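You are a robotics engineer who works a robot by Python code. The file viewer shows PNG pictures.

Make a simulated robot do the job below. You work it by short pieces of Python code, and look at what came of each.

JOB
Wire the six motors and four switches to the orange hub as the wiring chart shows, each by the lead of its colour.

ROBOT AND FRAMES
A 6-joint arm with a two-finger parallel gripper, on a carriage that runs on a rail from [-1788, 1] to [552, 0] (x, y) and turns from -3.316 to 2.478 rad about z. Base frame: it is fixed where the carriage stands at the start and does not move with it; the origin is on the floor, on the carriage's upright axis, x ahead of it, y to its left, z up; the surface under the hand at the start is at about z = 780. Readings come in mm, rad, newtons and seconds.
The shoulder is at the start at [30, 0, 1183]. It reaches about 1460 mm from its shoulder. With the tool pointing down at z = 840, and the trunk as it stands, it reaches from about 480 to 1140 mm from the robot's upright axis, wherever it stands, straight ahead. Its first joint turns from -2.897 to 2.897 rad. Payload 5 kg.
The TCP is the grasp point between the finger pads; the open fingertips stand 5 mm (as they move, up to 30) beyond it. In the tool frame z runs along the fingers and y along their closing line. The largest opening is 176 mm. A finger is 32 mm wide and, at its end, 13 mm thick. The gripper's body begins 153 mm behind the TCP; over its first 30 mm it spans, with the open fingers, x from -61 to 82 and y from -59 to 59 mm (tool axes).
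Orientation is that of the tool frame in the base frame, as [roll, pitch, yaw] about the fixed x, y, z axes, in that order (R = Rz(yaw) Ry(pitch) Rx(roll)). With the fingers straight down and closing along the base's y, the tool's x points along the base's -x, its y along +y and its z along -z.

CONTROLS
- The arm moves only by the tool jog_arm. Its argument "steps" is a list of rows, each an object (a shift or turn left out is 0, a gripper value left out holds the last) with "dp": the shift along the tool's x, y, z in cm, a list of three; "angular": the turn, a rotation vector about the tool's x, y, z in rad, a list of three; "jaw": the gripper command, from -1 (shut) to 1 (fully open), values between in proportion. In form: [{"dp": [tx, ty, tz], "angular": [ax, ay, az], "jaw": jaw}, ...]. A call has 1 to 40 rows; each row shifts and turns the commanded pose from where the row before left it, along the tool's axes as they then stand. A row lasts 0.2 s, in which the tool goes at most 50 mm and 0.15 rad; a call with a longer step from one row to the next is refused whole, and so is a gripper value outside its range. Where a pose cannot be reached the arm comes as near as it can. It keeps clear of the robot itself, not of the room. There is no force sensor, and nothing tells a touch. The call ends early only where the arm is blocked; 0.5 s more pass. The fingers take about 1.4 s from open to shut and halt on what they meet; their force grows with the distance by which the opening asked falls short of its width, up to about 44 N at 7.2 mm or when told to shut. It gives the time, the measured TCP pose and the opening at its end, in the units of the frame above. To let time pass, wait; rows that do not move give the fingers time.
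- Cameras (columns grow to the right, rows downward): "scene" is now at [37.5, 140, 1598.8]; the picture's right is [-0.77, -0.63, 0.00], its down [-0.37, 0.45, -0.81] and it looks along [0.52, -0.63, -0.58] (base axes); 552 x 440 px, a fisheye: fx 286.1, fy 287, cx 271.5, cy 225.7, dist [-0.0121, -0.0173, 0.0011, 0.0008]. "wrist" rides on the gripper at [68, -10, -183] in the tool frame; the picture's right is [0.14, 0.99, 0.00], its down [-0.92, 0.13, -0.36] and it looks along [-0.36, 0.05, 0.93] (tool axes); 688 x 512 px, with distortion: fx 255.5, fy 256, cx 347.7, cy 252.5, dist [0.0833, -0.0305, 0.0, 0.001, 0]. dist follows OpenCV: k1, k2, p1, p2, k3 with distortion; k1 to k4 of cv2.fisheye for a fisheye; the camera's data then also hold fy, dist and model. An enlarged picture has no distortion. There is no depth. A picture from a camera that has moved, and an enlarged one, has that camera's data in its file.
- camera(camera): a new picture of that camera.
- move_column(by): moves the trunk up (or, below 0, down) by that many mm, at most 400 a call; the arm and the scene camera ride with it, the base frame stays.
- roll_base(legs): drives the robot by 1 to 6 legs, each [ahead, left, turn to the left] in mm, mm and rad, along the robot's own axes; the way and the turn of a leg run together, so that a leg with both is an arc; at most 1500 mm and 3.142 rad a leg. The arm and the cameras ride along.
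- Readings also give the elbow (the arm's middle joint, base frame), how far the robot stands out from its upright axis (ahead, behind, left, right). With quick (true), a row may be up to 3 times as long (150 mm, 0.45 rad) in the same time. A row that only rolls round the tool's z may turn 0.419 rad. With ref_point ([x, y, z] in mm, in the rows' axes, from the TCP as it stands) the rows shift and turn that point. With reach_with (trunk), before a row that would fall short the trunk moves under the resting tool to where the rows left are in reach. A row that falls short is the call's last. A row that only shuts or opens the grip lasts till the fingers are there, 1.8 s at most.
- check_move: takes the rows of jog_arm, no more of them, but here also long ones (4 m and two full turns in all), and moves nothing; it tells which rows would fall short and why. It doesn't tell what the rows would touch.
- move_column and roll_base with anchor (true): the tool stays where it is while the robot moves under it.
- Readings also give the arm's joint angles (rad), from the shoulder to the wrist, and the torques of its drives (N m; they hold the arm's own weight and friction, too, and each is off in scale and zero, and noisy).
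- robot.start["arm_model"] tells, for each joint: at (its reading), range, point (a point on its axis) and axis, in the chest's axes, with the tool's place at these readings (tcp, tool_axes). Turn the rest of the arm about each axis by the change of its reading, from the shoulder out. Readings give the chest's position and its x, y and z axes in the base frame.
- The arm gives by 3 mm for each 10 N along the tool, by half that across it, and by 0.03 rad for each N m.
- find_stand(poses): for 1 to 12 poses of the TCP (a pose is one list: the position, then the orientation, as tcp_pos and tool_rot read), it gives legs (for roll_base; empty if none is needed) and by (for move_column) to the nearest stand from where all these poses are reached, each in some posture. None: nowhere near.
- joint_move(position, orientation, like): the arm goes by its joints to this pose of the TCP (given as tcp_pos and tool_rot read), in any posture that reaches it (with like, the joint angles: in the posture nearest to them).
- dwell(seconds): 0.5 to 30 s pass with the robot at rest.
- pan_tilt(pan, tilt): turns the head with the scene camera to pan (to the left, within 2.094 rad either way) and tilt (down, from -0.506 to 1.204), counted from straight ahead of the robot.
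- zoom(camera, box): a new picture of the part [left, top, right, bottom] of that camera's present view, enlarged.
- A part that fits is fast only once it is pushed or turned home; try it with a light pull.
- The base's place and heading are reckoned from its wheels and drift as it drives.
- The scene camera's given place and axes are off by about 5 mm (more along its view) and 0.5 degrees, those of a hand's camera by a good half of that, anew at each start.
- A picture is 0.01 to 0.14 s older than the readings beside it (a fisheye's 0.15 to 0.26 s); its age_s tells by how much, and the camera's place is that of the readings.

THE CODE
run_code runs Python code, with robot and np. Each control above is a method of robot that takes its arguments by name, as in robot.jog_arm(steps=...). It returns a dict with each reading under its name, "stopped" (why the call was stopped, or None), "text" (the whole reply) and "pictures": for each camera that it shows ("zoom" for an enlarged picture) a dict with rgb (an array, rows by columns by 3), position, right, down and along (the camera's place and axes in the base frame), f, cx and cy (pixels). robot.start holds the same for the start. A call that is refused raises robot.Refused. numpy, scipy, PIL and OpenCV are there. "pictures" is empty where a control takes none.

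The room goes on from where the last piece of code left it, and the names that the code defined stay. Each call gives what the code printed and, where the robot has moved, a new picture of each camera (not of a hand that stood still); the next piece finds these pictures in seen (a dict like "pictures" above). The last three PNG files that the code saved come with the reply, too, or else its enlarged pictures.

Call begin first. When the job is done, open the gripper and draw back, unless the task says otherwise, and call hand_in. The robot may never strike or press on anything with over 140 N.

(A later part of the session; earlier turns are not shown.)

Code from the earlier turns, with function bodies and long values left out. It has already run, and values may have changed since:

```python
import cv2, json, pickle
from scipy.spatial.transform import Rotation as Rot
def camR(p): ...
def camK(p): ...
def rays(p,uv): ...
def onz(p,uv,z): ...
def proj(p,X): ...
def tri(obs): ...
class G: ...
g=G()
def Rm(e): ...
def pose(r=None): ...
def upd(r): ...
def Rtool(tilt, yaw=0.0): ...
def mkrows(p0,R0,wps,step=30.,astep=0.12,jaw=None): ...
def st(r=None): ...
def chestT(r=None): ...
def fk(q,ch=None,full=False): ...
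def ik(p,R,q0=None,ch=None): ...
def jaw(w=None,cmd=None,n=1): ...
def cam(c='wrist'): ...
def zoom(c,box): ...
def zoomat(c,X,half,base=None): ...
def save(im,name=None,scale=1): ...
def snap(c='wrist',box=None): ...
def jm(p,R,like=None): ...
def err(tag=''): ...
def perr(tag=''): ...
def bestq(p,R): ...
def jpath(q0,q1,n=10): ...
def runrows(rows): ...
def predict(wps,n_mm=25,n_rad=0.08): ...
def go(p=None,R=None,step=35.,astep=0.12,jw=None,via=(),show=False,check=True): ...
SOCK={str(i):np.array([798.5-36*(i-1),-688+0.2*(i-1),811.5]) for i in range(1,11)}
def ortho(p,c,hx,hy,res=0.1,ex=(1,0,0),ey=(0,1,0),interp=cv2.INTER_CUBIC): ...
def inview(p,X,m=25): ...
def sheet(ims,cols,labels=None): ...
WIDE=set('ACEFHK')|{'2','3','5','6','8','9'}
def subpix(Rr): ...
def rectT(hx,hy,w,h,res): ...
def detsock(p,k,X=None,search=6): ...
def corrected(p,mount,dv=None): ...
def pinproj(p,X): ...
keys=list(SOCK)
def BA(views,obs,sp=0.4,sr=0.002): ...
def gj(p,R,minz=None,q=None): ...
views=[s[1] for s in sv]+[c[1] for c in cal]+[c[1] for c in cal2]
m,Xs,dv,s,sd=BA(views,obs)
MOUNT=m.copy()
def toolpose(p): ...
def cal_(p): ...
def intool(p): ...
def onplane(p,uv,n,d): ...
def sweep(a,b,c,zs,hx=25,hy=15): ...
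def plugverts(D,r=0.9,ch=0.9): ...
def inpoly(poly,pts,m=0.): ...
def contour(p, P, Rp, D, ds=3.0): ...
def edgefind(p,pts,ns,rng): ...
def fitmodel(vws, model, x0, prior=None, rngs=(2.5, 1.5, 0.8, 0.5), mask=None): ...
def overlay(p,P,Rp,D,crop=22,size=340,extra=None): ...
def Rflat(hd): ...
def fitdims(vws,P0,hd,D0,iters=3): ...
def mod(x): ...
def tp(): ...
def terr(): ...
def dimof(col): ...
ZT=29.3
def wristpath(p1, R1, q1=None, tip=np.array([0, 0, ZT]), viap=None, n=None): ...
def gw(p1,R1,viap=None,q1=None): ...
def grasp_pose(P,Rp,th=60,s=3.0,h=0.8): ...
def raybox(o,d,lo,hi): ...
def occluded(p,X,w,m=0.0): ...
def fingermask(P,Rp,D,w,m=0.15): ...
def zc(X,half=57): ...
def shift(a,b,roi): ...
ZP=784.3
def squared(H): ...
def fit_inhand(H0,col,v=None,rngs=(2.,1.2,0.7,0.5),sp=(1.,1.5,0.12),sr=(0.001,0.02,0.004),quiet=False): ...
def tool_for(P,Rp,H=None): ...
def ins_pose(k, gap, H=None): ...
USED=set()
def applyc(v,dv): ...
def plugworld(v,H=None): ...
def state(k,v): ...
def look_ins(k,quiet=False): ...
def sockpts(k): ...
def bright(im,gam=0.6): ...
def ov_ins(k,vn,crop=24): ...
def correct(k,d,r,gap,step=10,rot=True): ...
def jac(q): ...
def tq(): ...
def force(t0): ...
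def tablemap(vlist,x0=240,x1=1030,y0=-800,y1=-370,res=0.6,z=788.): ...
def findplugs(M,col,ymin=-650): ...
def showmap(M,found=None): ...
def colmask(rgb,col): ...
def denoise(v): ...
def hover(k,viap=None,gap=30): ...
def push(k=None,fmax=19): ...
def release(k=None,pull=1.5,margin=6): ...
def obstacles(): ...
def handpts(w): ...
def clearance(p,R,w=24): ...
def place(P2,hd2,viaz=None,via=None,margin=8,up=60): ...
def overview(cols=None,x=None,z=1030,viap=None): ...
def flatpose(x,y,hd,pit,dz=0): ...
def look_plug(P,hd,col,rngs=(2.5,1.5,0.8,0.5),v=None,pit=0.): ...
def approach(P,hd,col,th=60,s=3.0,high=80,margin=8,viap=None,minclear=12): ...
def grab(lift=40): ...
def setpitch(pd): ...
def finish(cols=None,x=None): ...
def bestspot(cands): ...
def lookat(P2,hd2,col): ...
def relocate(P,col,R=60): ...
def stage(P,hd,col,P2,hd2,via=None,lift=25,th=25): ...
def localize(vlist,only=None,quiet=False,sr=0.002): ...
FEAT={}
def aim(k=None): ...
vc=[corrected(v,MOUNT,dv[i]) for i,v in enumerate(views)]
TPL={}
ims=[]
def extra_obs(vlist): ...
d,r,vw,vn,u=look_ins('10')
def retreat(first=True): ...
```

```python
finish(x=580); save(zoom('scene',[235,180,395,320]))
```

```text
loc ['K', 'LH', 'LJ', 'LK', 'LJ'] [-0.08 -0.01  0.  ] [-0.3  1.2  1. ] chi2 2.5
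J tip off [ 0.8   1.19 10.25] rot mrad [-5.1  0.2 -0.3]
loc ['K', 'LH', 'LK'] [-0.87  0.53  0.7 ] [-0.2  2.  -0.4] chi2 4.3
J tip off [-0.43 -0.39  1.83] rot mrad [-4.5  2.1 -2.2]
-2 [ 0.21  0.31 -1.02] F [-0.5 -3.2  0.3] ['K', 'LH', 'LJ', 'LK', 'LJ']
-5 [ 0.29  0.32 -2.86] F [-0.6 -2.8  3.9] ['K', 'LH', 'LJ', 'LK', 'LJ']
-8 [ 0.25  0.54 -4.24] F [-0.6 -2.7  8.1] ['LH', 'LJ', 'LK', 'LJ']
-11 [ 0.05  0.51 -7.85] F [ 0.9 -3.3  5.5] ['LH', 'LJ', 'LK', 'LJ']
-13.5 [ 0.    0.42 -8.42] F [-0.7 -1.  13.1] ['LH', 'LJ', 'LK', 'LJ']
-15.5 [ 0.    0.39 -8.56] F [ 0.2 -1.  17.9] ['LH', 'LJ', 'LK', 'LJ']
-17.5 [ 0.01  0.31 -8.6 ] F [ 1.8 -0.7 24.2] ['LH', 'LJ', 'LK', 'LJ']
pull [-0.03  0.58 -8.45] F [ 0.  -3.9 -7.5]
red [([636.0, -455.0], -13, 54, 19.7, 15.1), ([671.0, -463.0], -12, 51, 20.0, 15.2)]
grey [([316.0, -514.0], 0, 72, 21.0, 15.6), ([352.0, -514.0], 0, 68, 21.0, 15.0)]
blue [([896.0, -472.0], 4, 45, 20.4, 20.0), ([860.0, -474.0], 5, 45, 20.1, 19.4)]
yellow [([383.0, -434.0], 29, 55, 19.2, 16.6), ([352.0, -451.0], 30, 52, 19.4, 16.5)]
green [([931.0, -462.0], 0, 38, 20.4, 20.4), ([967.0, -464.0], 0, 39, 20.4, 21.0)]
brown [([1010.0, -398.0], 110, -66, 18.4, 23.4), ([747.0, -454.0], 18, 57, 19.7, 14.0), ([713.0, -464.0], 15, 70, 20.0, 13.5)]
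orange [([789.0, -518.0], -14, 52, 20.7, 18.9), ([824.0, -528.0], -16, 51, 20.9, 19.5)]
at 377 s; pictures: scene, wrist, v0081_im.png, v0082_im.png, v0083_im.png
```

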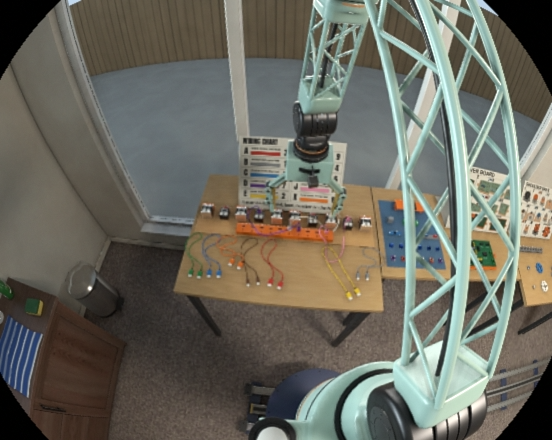

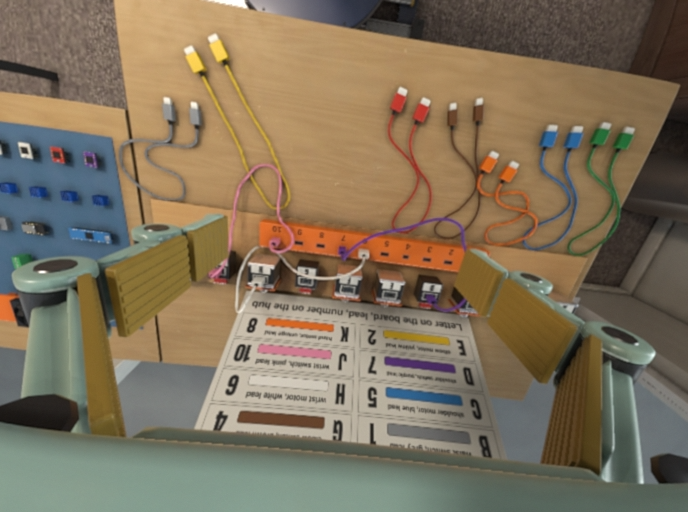

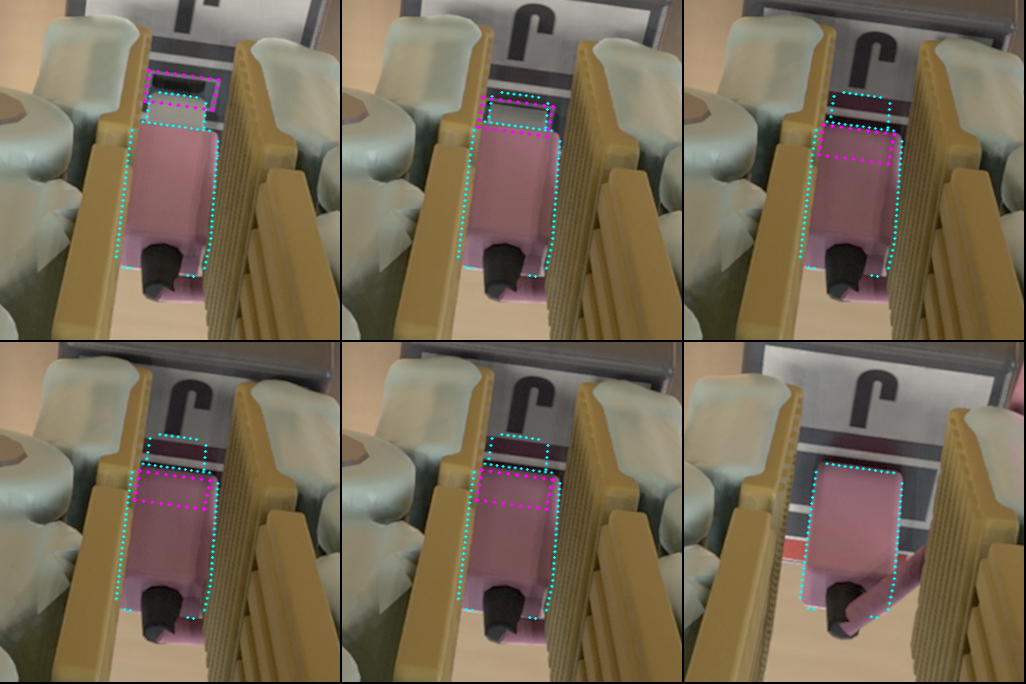

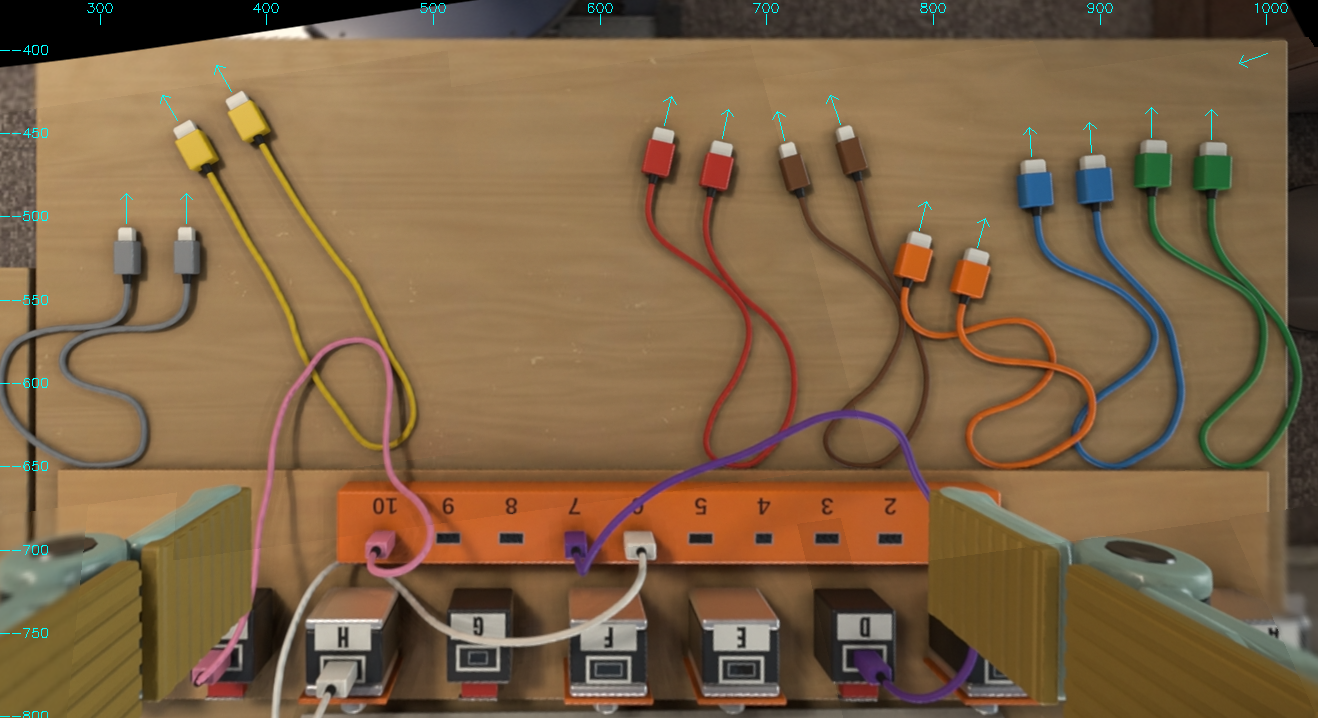

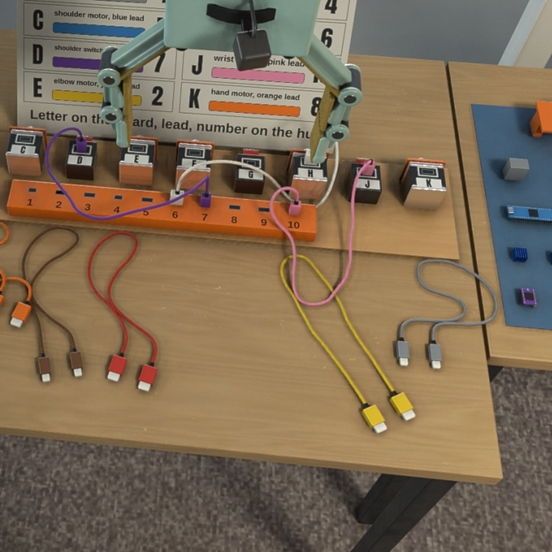

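```python
approach(np.array([931,-462,ZP]),0,'green',viap=[[880,-520,950]]); grab()
p,R=g.cmd
go([935,-500,950],step=15); go([950,-490,1100],step=15); go([955,-485,1270],step=15); upd(robot.dwell(seconds=2)); st()
save(sheet(g.ov,4)); save(zoom('scene',[110,90,300,300]))
```

```text
clearance (69, 34, 'A')
plug [ 933.49 -461.05   -2.15   -0.  ] inl 1.00 n 159
plug [ 934.39 -461.61   -2.05   -0.  ] inl 0.97 n 156
plug [ 934.34 -462.01   -1.97   -0.  ] inl 0.94 n 157
plug [ 933.47 -460.65   -2.13   -0.  ] inl 0.95 n 155
in tool [-4.55 -0.4  42.16] want [-4.34  0.1  42.2 ] dtq [ 0.59 -0.92 -1.34 -0.06  0.16  0.14]
width 15.9
inhand d [ 0.16  0.11 -0.02  0.01 -0.17 -0.16] inl 1.00 n 77
inhand d [ 0.19  0.09  0.03  0.    0.77 -0.1 ] inl 1.00 n 77
H [-4.64  0.19 42.15] pitch 60.7
t 398.6 p [ 956.3 -481.4 1270.4] z [ 0.03  0.86 -0.5 ] y [ 1.   -0.03 -0.  ] w 15.9 q [-0.63  0.89  0.    1.39  0.58  1.77  0.5 ] trunk [-300.0, 50.0]
at 399 s; pictures: scene, wrist, v0084_im.png, v0085_im.png
```

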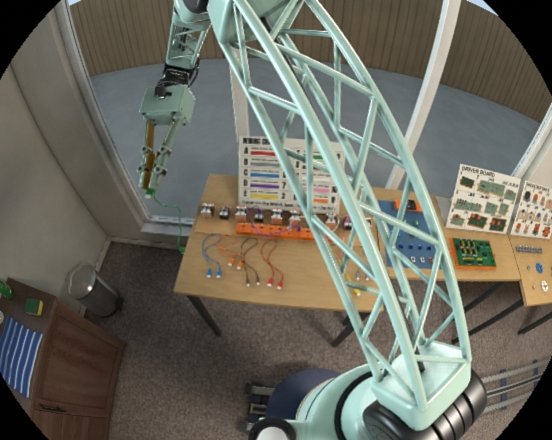

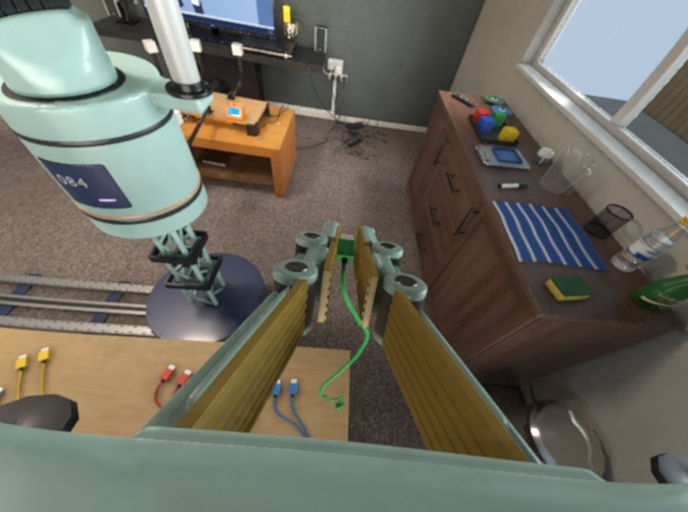

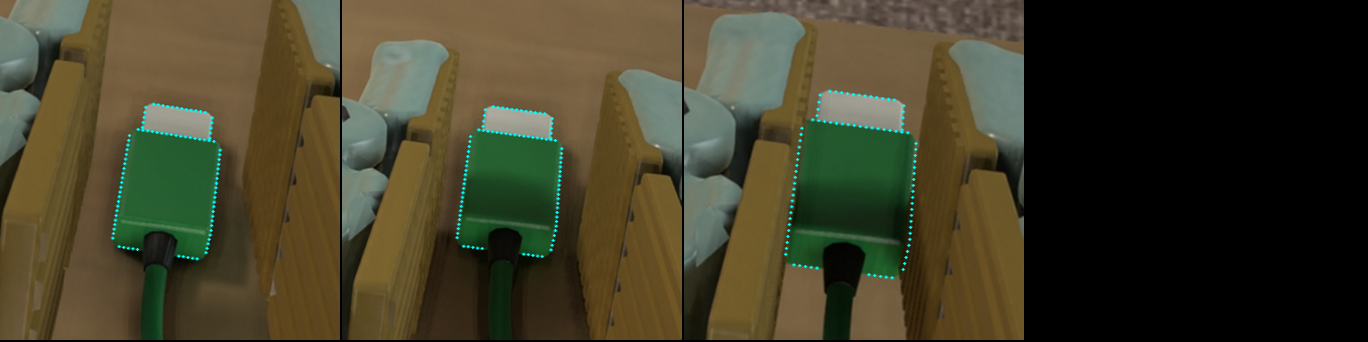

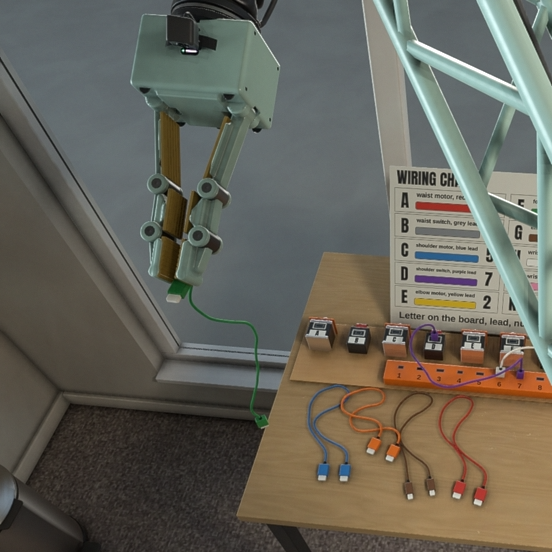

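```python
X,e=tri([(cal_(seen['wrist']),[340,403]),(seen['scene'],[182,249])]); print(X,e,'offset from TCP',X-pose()[0])
off=X-pose()[0]
go([560-off[0],-470,1270],step=18); upd(robot.dwell(seconds=3)); st()
save(zoom('scene',[230,110,400,310]))
```

```text
[ 989.88 -517.81  880.38] [3.035748780511868, 3.0357487805118866] offset from TCP [  33.58  -36.41 -390.02]
go err [-1.32  2.8   3.1 ] [-0.2 -0.8 -4.8] mrad
t 407.3 p [ 525.6 -467.2 1273. ] z [ 0.03  0.87 -0.5 ] y [ 1.   -0.03 -0.  ] w 15.9 q [-0.15  0.68  0.    1.89  0.17  1.61  0.1 ] trunk [-300.0, 50.0]
at 407 s; pictures: scene, wrist, v0086_im.png
```

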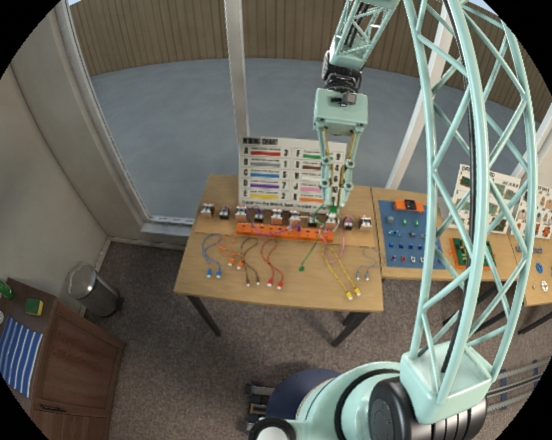

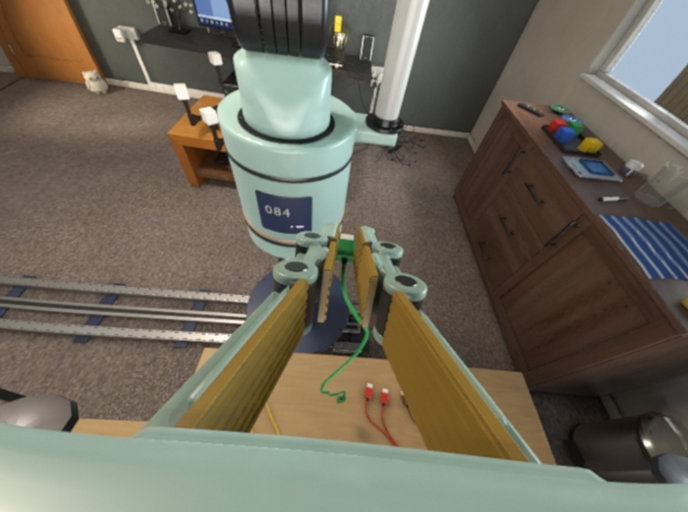

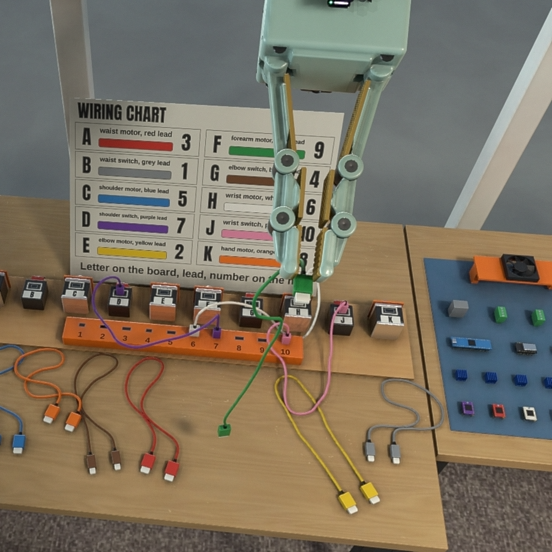

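```python
go([525,-415,1200],step=12); upd(robot.dwell(seconds=1.5))
go([528,-435,1160],step=10); go([535,-490,1090],step=10); go([545,-540,1010],step=12)
save(zoom('scene',[230,150,390,320]))
g.ov=[]; hover('F',viap=[[580,-640,950],[601,-740,900]])
```

```text
inhand d [-0.17 -0.79 -0.01 -0.   -7.81  0.17] inl 0.94 n 77
loc ['E', 'F', 'F', 'LE', 'LG'] [0.78 0.04 0.92] [-0.4 -1.   2.5] chi2 16.1
F tip off [ 0.58  2.34 32.51] rot mrad [-1.4 -1.8  2.7]
at 423 s; pictures: scene, wrist, v0087_im.png, v0088_im.png, v0089_im.png
```

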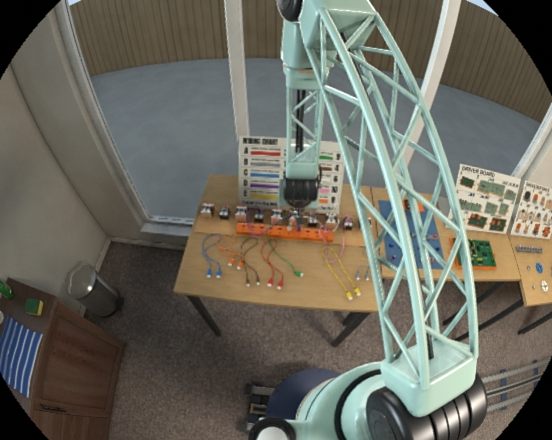

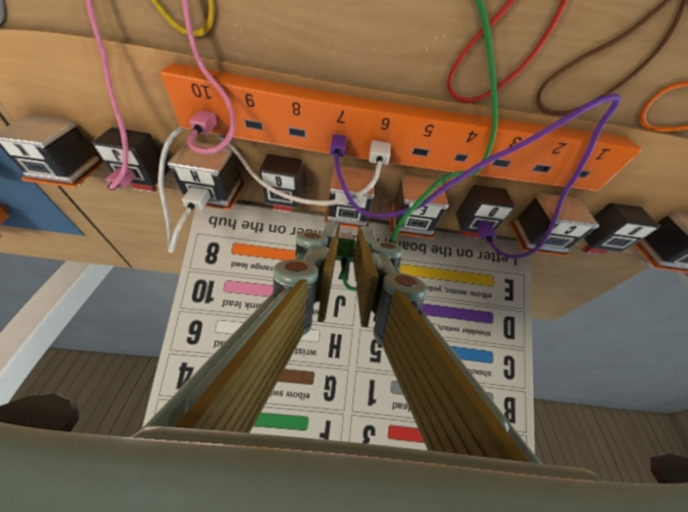

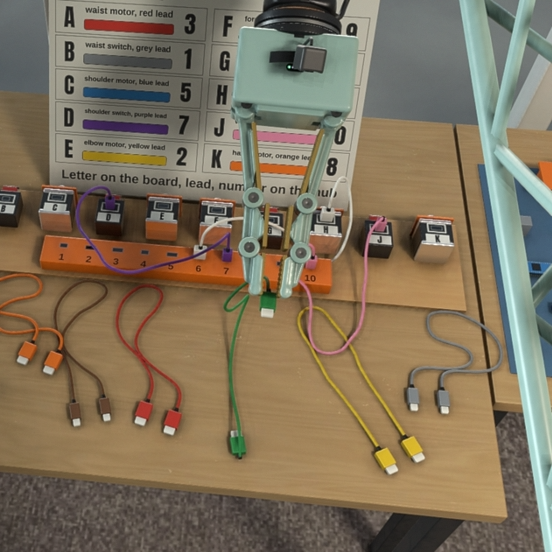

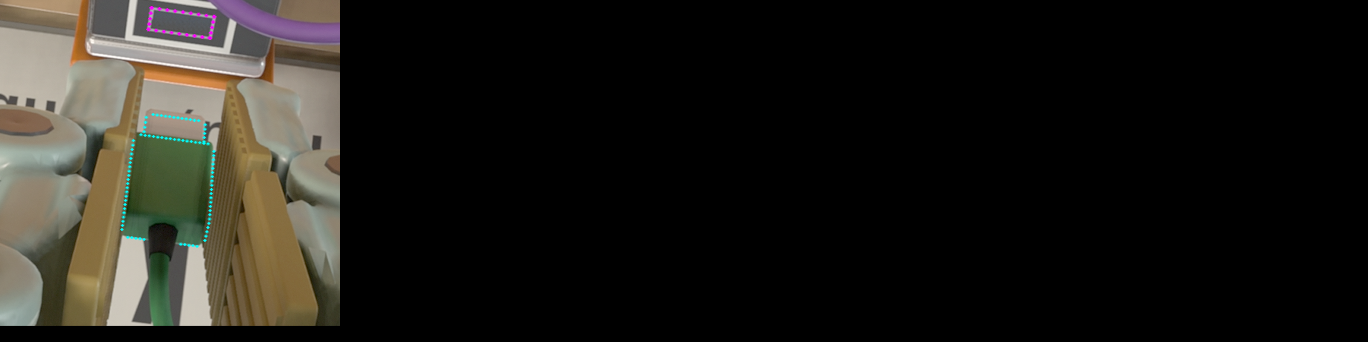

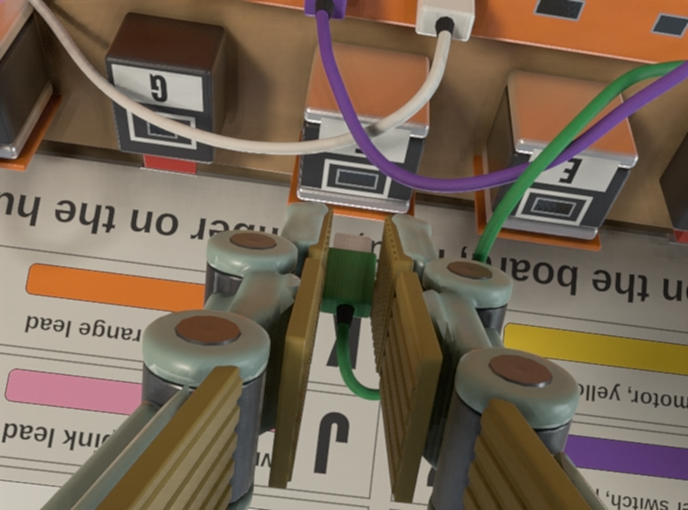

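```python
PIV=np.array([-17,0,1.])
def fit_inhand(H0,col,v=None,rngs=(2.,1.2,0.7,0.5),sp=(1.,0.4,0.1),sr=(0.001,0.05,0.004),quiet=False):
    D=dimof(col); v=v or cal_(zoom('wrist',[288,205,402,290])); t,R=v['tool']
    P0=t+R@H0[0]; R0=R@H0[1]; ray=P0-v['position']; ray/=np.linalg.norm(ray); e1=R[:,1]-ray*(ray@R[:,1]); e1/=np.linalg.norm(e1); e2=np.cross(ray,e1)
    def mod(x):
        Rp=R0@Rot.from_rotvec(x[3:]/100).as_matrix()
        return P0+R0@PIV-Rp@PIV+x[0]*e1+x[1]*e2+x[2]*ray,Rp,D
    sg=np.r_[sp,np.array(sr)*100]; V=plugverts(D)
    def mk(p,c):
        X=V[c[0]][c[1]]*(1-c[3])+V[c[0]][c[2]]*c[3]
        return not(c[0]==0 and abs(X[1])>D['W']/2-1.3)
    x,info=fitmodel([v],mod,np.zeros(6),prior=lambda x:x/sg,rngs=rngs,mask=mk)
    P,Rp,_=mod(x); info['x']=x
    if not quiet: print('inhand d',x.round(2),'inl %.2f n %d'%(info['inl'],info['n']))
    q=dict(v); q['rgb']=bright(v['rgb'],0.75)
    return (R.T@(P-t),R.T@Rp),v,overlay(q,P,Rp,D,crop=24),info
def refit(thr=1.2):
    H3,v,o3,i3=fit_inhand(g.H,g.col,sp=(0.5,0.15,0.1)); g.ov.append(o3)
    if i3['inl']>0.85 and (abs(i3['x'][4])>thr or abs(i3['x'][1])>0.25): g.H=H3; print('plug moved in hand; H',H3[0],'pitch %.1f'%np.degrees(np.arctan2(g.H[1][2,0],g.H[1][0,0]))); return True
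    return False
def hover(k,viap=None,gap=30,dy=0):
    p1,R1=ins_pose(k,gap); gw(p1+[0,dy,0],R1,viap=viap)
    if refit(): p1,R1=ins_pose(k,gap); go(p1+[0,dy,0],R1,check=False)
    d,r,vw,vn,u=look_ins(k); g.ov.append(ov_ins(k,vn,34)); g.last=(d,r); g.k=k
    save(sheet(g.ov,min(5,len(g.ov)))); save(bright(vw['rgb'],0.8))
def sweep(dy=-25,dx=0,low=6):
    k=g.k; g.ov=[]
    p1,R1=ins_pose(k,30); go(p1+[dx,dy,0],R1,step=12,check=False)
    p1,R1=ins_pose(k,low); go(p1+[dx,dy,0],R1,step=8,check=False); go(p1,R1,step=6,check=False)
    if refit(): p1,R1=ins_pose(k,low); go(p1,R1,check=False)
    d,r,vw,vn,u=look_ins(k); g.ov.append(ov_ins(k,vn,34)); g.last=(d,r)
    save(sheet(g.ov,len(g.ov))); save(bright(vw['rgb'],0.8))
def aim(k=None):
    k=k or g.k; d,r=g.last; g.ov=[]
    if d[2]>12:
        correct(k,np.r_[0.6*d[:2],d[2]],0.4*r,10); d,r,vw,vn,u=look_ins(k)
    correct(k,np.r_[0.5*d[:2],d[2]],r,2.8,rot=False)
    d,r,vw,vn,u=look_ins(k); g.ov.append(ov_ins(k,vn))
    if np.hypot(d[0],d[1])>0.9 and u:
        correct(k,np.r_[0.6*d[:2],d[2]],r,2.8,rot=False); d,r,vw,vn,u=look_ins(k)
    g.last=(np.r_[0.4*d[:2],d[2]],r); g.vn=vn; g.u=u
g.ov=[]; refit(); save(sheet(g.ov,1)); sweep(-22)
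```

```text
inhand d [-0.19  0.05  0.01 -0.01 -7.1   0.11] inl 0.95 n 77
plug moved in hand; H [-3.63 -0.01 41.58] pitch 56.6
inhand d [ 0.01  0.02  0.02 -0.01 -0.32  0.03] inl 1.00 n 76
loc ['5', 'LG'] [ 0.14 -0.    0.54] [-0.8  0.3  0.6] chi2 0.9
F tip off [-0.43  2.19  7.34] rot mrad [-2.8  0.2  2.6]
at 426 s; pictures: scene, wrist, v0090_im.png, v0091_im.png, v0092_im.png
```

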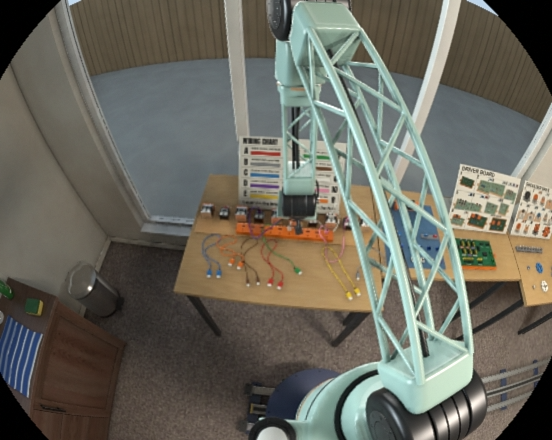

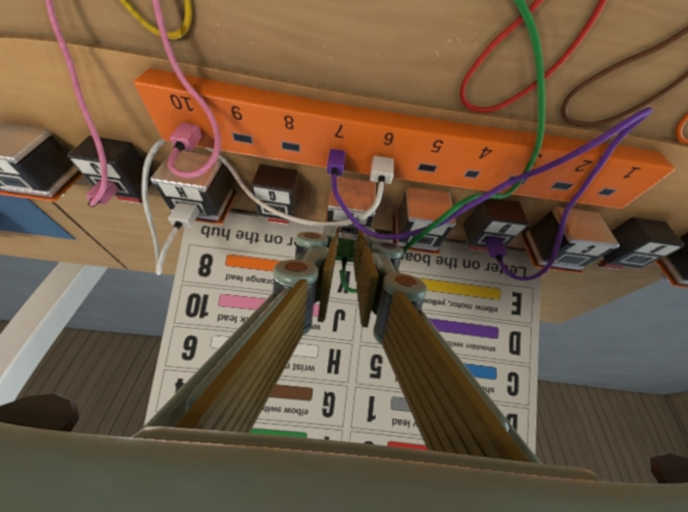

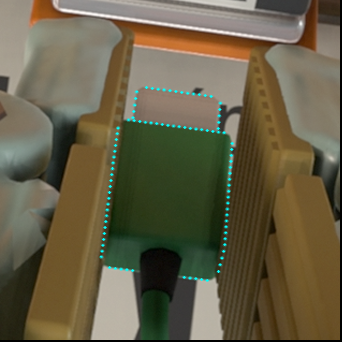

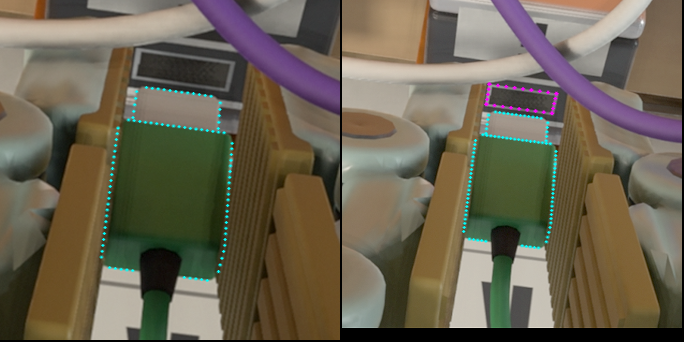

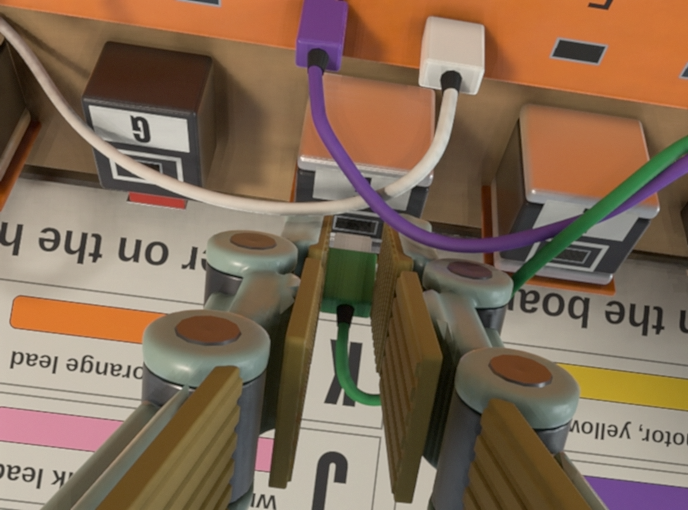

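```python
for k in 'ABCEFGK':
    c=SOCK[k].copy(); hx=7.65 if k in WIDE else 5.7; L=[]
    for v in vc:
        if all(inview(v,c+[sx*9,sy*5,0],2) for sx in(-1,1) for sy in(-1,1)):
            o=ortho(v,c,hx,3.9,0.15).astype(np.float32)[...,0]; L.append((o-o.mean())/o.std())
    TPL['I'+k]=np.median(L,0).astype(np.float32); FEAT['I'+k]=c
def extra_obs(vlist):
    ob=[]
    for v in vlist:
        for k,c in FEAT.items():
            T=TPL[k]; hx=(T.shape[1]-1)/2*0.15; hy=(T.shape[0]-1)/2*0.15
            if k[0]=='I' and (k[1:] in USED or v['f']<1200): continue
            cs=c+np.array([[sx*(hx-0.6),sy*hy,0] for sx in(-1,1) for sy in(-1,1)])
            if not all(inview(v,x,2) for x in cs): continue
            if occluded(v,cs,g.r['width']).any():
                if k[0]=='I': continue
                cs=c+np.array([[sx*3.9,sy*6.5,0] for sx in(-1,1) for sy in(-1,1)])
                if occluded(v,cs,g.r['width']).any(): continue
                T=T[:,14:-14]; hx=3.9
            o=ortho(v,c,hx+3,hy+3,0.15).astype(np.float32)[...,0]
            if k[0]=='I': o=cv2.GaussianBlur(o,(0,0),1.2)
            Rr=cv2.matchTemplate(o,T,cv2.TM_CCOEFF_NORMED); i,j,s_=subpix(Rr)
            d=np.array([(i-(Rr.shape[1]-1)/2)*0.15,-(j-(Rr.shape[0]-1)/2)*0.15,0])
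            if s_>(0.88 if k[0]=='L' else 0.8) and np.abs(d).max()<2.8: ob.append((v,k,proj(v,c+d)[0]))
    return ob
d,r,vw,vn,u=look_ins('F'); g.last=(np.r_[1.6*d[:2],d[2]],r)
finish(['green'],x=600); save(zoom('scene',[225,180,385,320]))
```

```text
loc ['5', 'LG', 'IF'] [ 0.3  -0.23  0.61] [0.4 0.9 0.3] chi2 5.3
F tip off [-0.43  2.13  7.2 ] rot mrad [-1.6  0.8  2.2]
loc ['5', 'LG'] [-0.15 -0.79 -0.43] [-0.4 -0.3 -0.5] chi2 1.9
F tip off [ 0.33 -0.52  3.61] rot mrad [-4.1  0.6  1.5]
-2 [ 0.43  0.36 -1.43] F [ 1.2 -0.3  0.4] ['5', 'LG']
-5 [ 0.31  0.45 -2.61] F [0.7 0.3 6.5] ['5', 'LG']
-8 [ 0.29  0.39 -4.53] F [ 0.9 -1.4  8.5] ['5', 'LG']
-11 [ 0.24  0.35 -8.41] F [0.  0.1 7. ] ['5', 'LG']
-13.5 [ 0.24  0.29 -8.62] F [-0.   0.5 12.4] ['5', 'LG']
-15.5 [ 0.24  0.26 -8.62] F [-0.1  1.9 21.3] ['5', 'LG']
pull [ 0.22  0.42 -8.46] F [ 1.5 -0.6 -4.8]
green [([570.0, -520.0], 50, 56, 19.8, 15.1)]
at 443 s; pictures: scene, wrist, v0093_im.png, v0094_im.png, v0095_im.png
```

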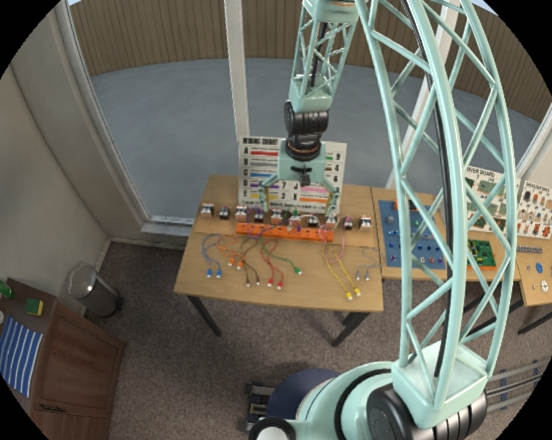

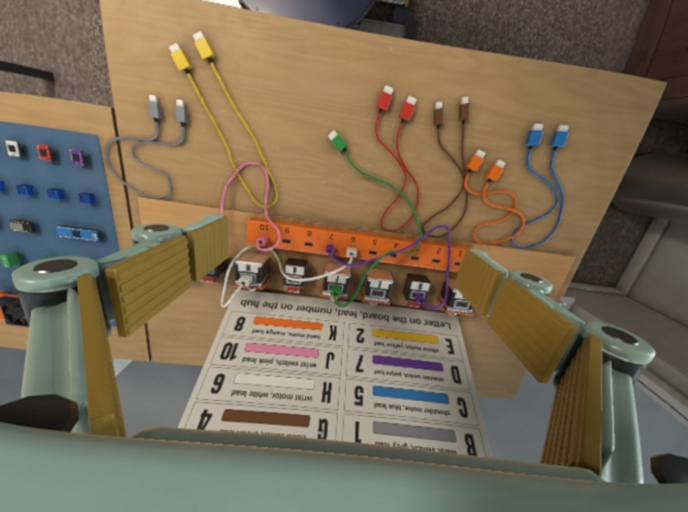

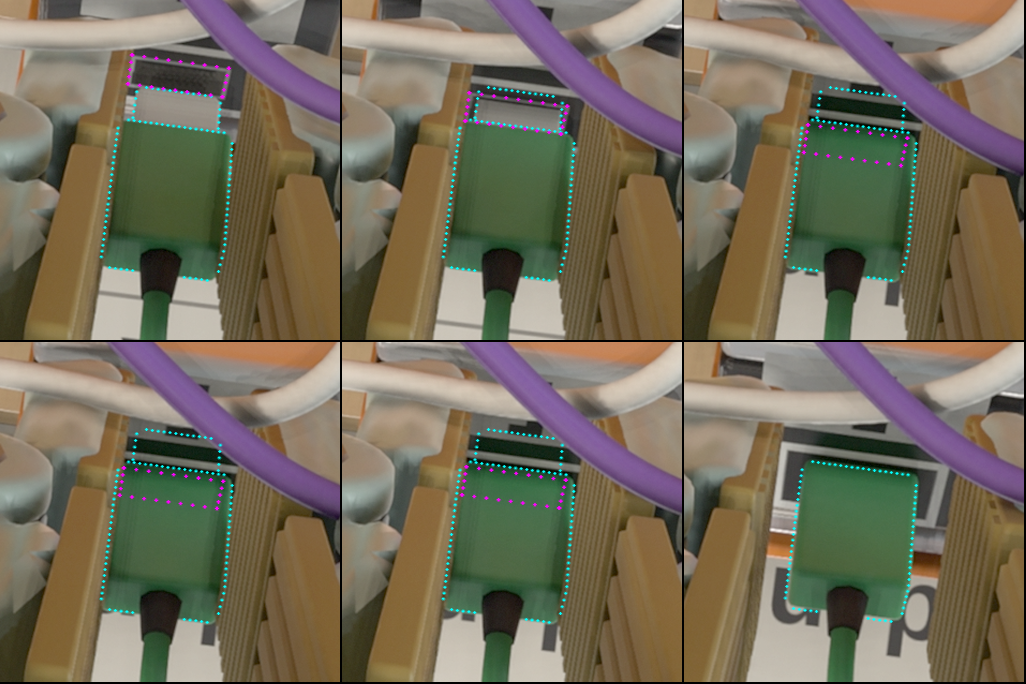

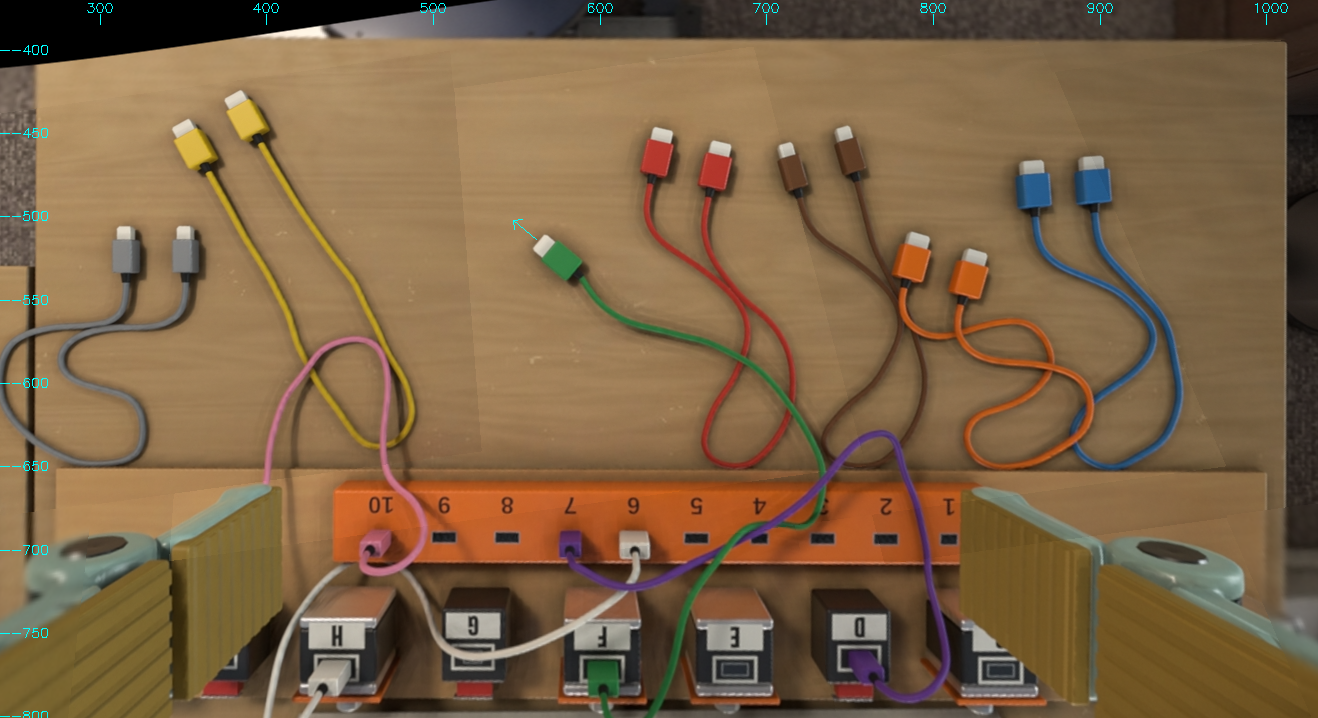

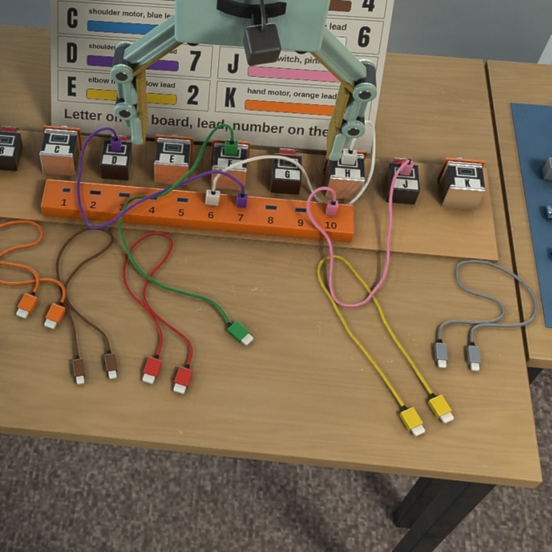

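```python
bestspot([([570,-520],50),([560,-470],45),([560,-470],60),([550,-480],70)])
P,hd=stage([570,-520],50,'green',[548,-478],55)
approach(P,hd,'green'); grab()
hover('9',viap=[[520,-520,870],[505,-640,890]])
```

```text
[570, -520] 50 (95, 21, 'E')
[560, -470] 45 (120, 24, 'hub')
[560, -470] 60 (182, 42, 'hub')
[550, -480] 70 (210, 56, 'hub')
clearance (211, 79, 'hub')
plug [ 569.7  -520.88   50.28    0.  ] inl 1.00 n 162
plug [ 569.33 -519.26   50.05    0.  ] inl 1.00 n 162
plug [ 570.02 -519.82   50.01    0.  ] inl 0.99 n 161
plug [ 569.38 -520.22   50.11    0.  ] inl 0.99 n 161
in tool [ 3.13  0.67 34.84] want [ 3.67 -0.03 34.45] dtq [ 0.62  0.07  0.04 -0.05 -0.02  0.03]
width 16.2
inhand d [ 0.04 -0.1   0.05  0.    1.87 -0.3 ] inl 1.00 n 86
inhand d [ 0.06 -0.1   0.06 -0.    2.13 -0.21] inl 0.91 n 86
H [ 3.03  0.1  35.25] pitch 26.3
plug [ 556.36 -477.5    23.2     0.  ] inl 0.99 n 162
clearance (51, 0, 'plug7')
clearance (51, 0, 'plug7')
Traceback (most recent call last):
  File "code53", line 4, in <module>
    approach(P,hd,'green'); grab()
    ~~~~~~~~^^^^^^^^^^^^^^
  File "code37", line 22, in approach
    if min(cl[:2])<minclear: raise RuntimeError('too near')
                             ^^^^^^^^^^^^^^^^^^^^^^^^^^^^^^
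RuntimeError: too near
at 457 s; pictures: scene, wrist, v0096_im.png
```

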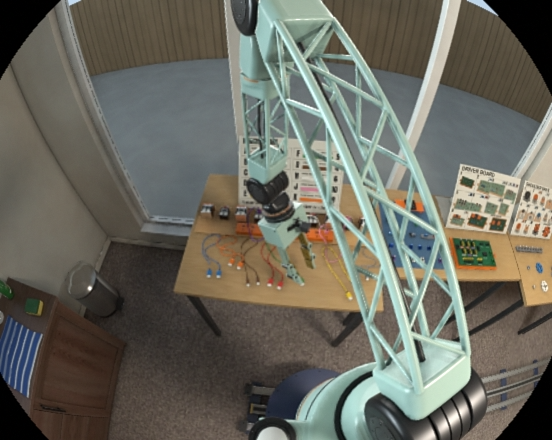

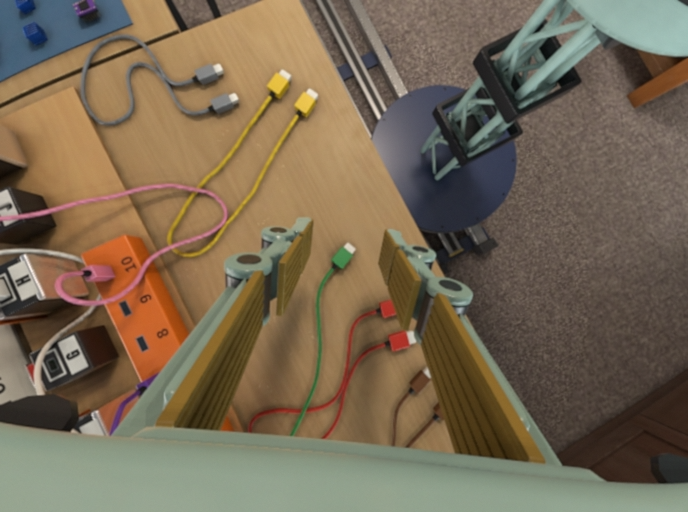

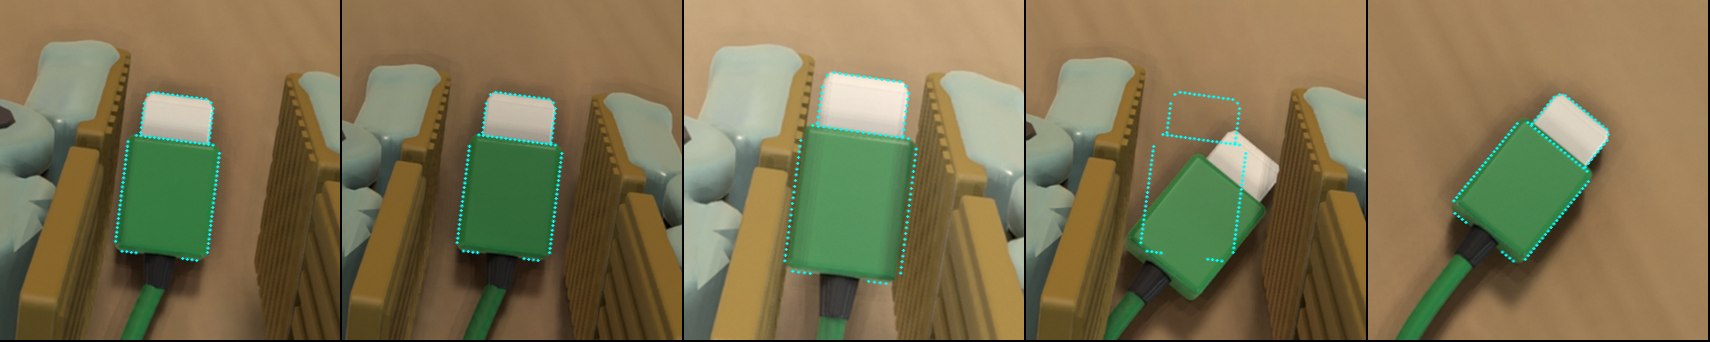

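```python
bestspot([([540,-545],h) for h in(50,60,70,80)]+[([540,-530],h) for h in(50,60,70,80)])
P,hd=stage(P,hd,'green',[545,-542],75)
```

```text
[540, -545] 50 (72, 4, 'E')
[540, -545] 60 (115, 21, 'E')
[540, -545] 70 (152, 23, 'hub')
[540, -545] 80 (185, 29, 'hub')
[540, -530] 50 (86, 14, 'E')
[540, -530] 60 (128, 23, 'hub')
[540, -530] 70 (165, 23, 'hub')
[540, -530] 80 (198, 39, 'hub')
clearance (236, 107, 'plug7')
plug [ 556.8  -477.61   23.74    0.  ] inl 0.99 n 162
plug [ 556.59 -477.49   23.2     9.06] inl 0.99 n 166
plug [ 555.95 -476.77   23.12    9.06] inl 0.99 n 166
plug [ 557.58 -477.26   23.02    9.06] inl 0.99 n 167
in tool [ 3.1   0.22 34.76] want [ 3.65  0.03 34.49] dtq [-0.66  0.08 -0.13 -0.02  0.14  0.03]
width 16.1
inhand d [ 0.01  0.23  0.05  0.01  0.08 -0.05] inl 1.00 n 86
inhand d [ -1.29   1.89   0.03  -0.02 -16.78   0.6 ] inl 0.90 n 62
H [ 2.8  -1.39 31.86] pitch 24.5
plug [ 539.79 -534.79   47.18    4.76] inl 1.00 n 164
clearance (70, 9, 'E')
at 472 s; pictures: scene, wrist, v0097_im.png
```

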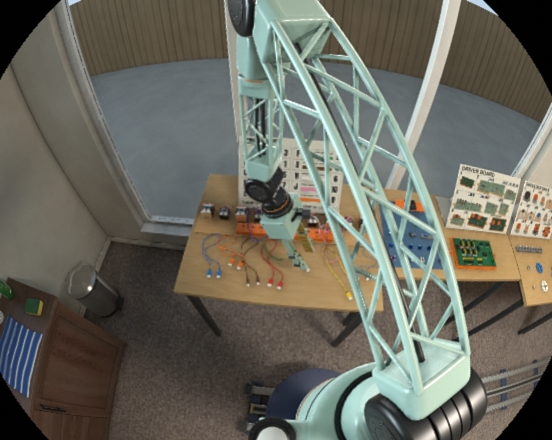

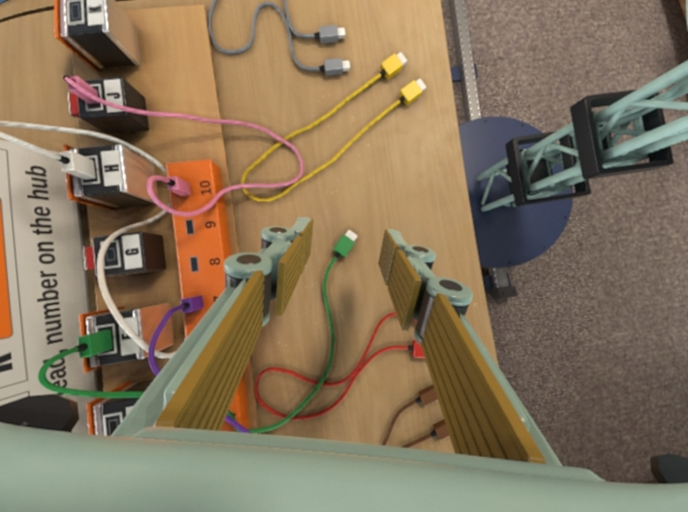

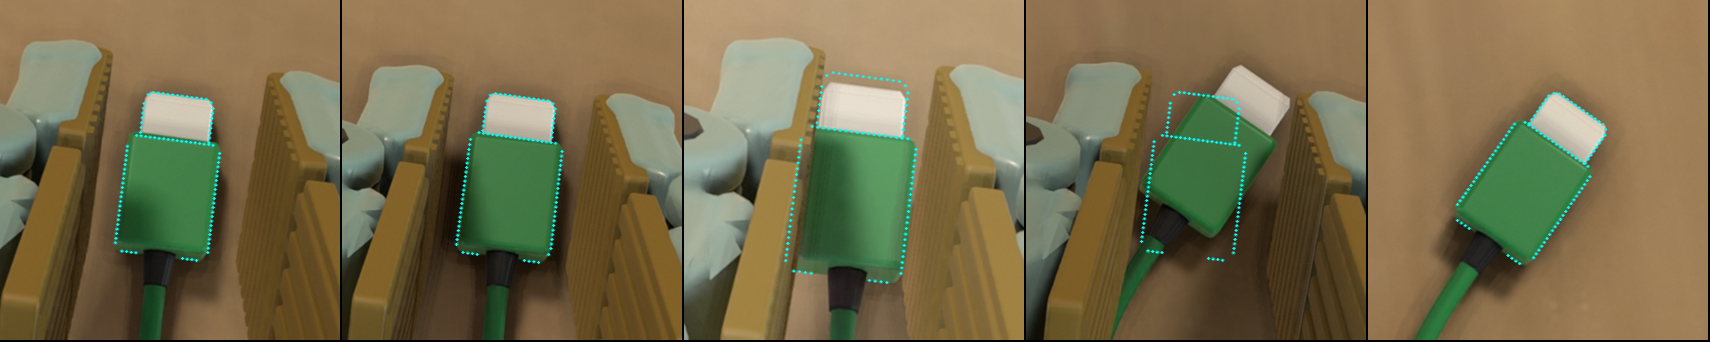

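```python
print(clearance(*grasp_pose(np.r_[P[:2],ZP],Rflat(hd),55,2,0.6)))
approach(P,hd,'green',th=55,s=2.0); grab()
def cornergap(H=None):
    H=H or g.H; return -(np.array([16,0,ZT])-H[0])@H[1][:,0]
print('corner gap',cornergap())
hover('9',viap=[[520,-560,870],[505,-640,890]]); print('corner gap',cornergap())
```

```text
(91, 25, 'E')
clearance (91, 25, 'E')
plug [ 540.17 -533.49   46.77    4.78] inl 0.94 n 157
plug [ 539.97 -535.72   46.77    4.78] inl 0.95 n 156
plug [ 540.27 -534.63   46.56    4.78] inl 0.85 n 155
plug [ 540.13 -535.1    46.69    4.78] inl 0.87 n 156
in tool [-3.89  0.98 42.89] want [-2.7  -0.08 41.96] dtq [ 0.71  0.53 -1.05  0.17  0.04 -0.14]
width 15.9
inhand d [ 0.12 -0.02 -0.02  0.   -0.26 -0.19] inl 1.00 n 76
inhand d [ 0.14 -0.12  0.    0.    0.43 -0.13] inl 1.00 n 77
H [-3.84  0.16 42.96] pitch 60.0
corner gap 1.9101290157813384
inhand d [ 0.    0.09  0.04 -0.01 -0.96  0.16] inl 0.97 n 73
loc ['8', '8', '9', 'L8', 'L9', 'L10', 'LF', 'LJ', 'L8'] [-0.07 -0.52  0.09] [-1.1  1.   0.9] chi2 9.7
9 tip off [ 0.33  0.91 32.39] rot mrad [-5.5  4.9  3.2]
corner gap 1.9101290157813384
at 488 s; pictures: scene, wrist, v0098_im.png, v0099_im.png
```

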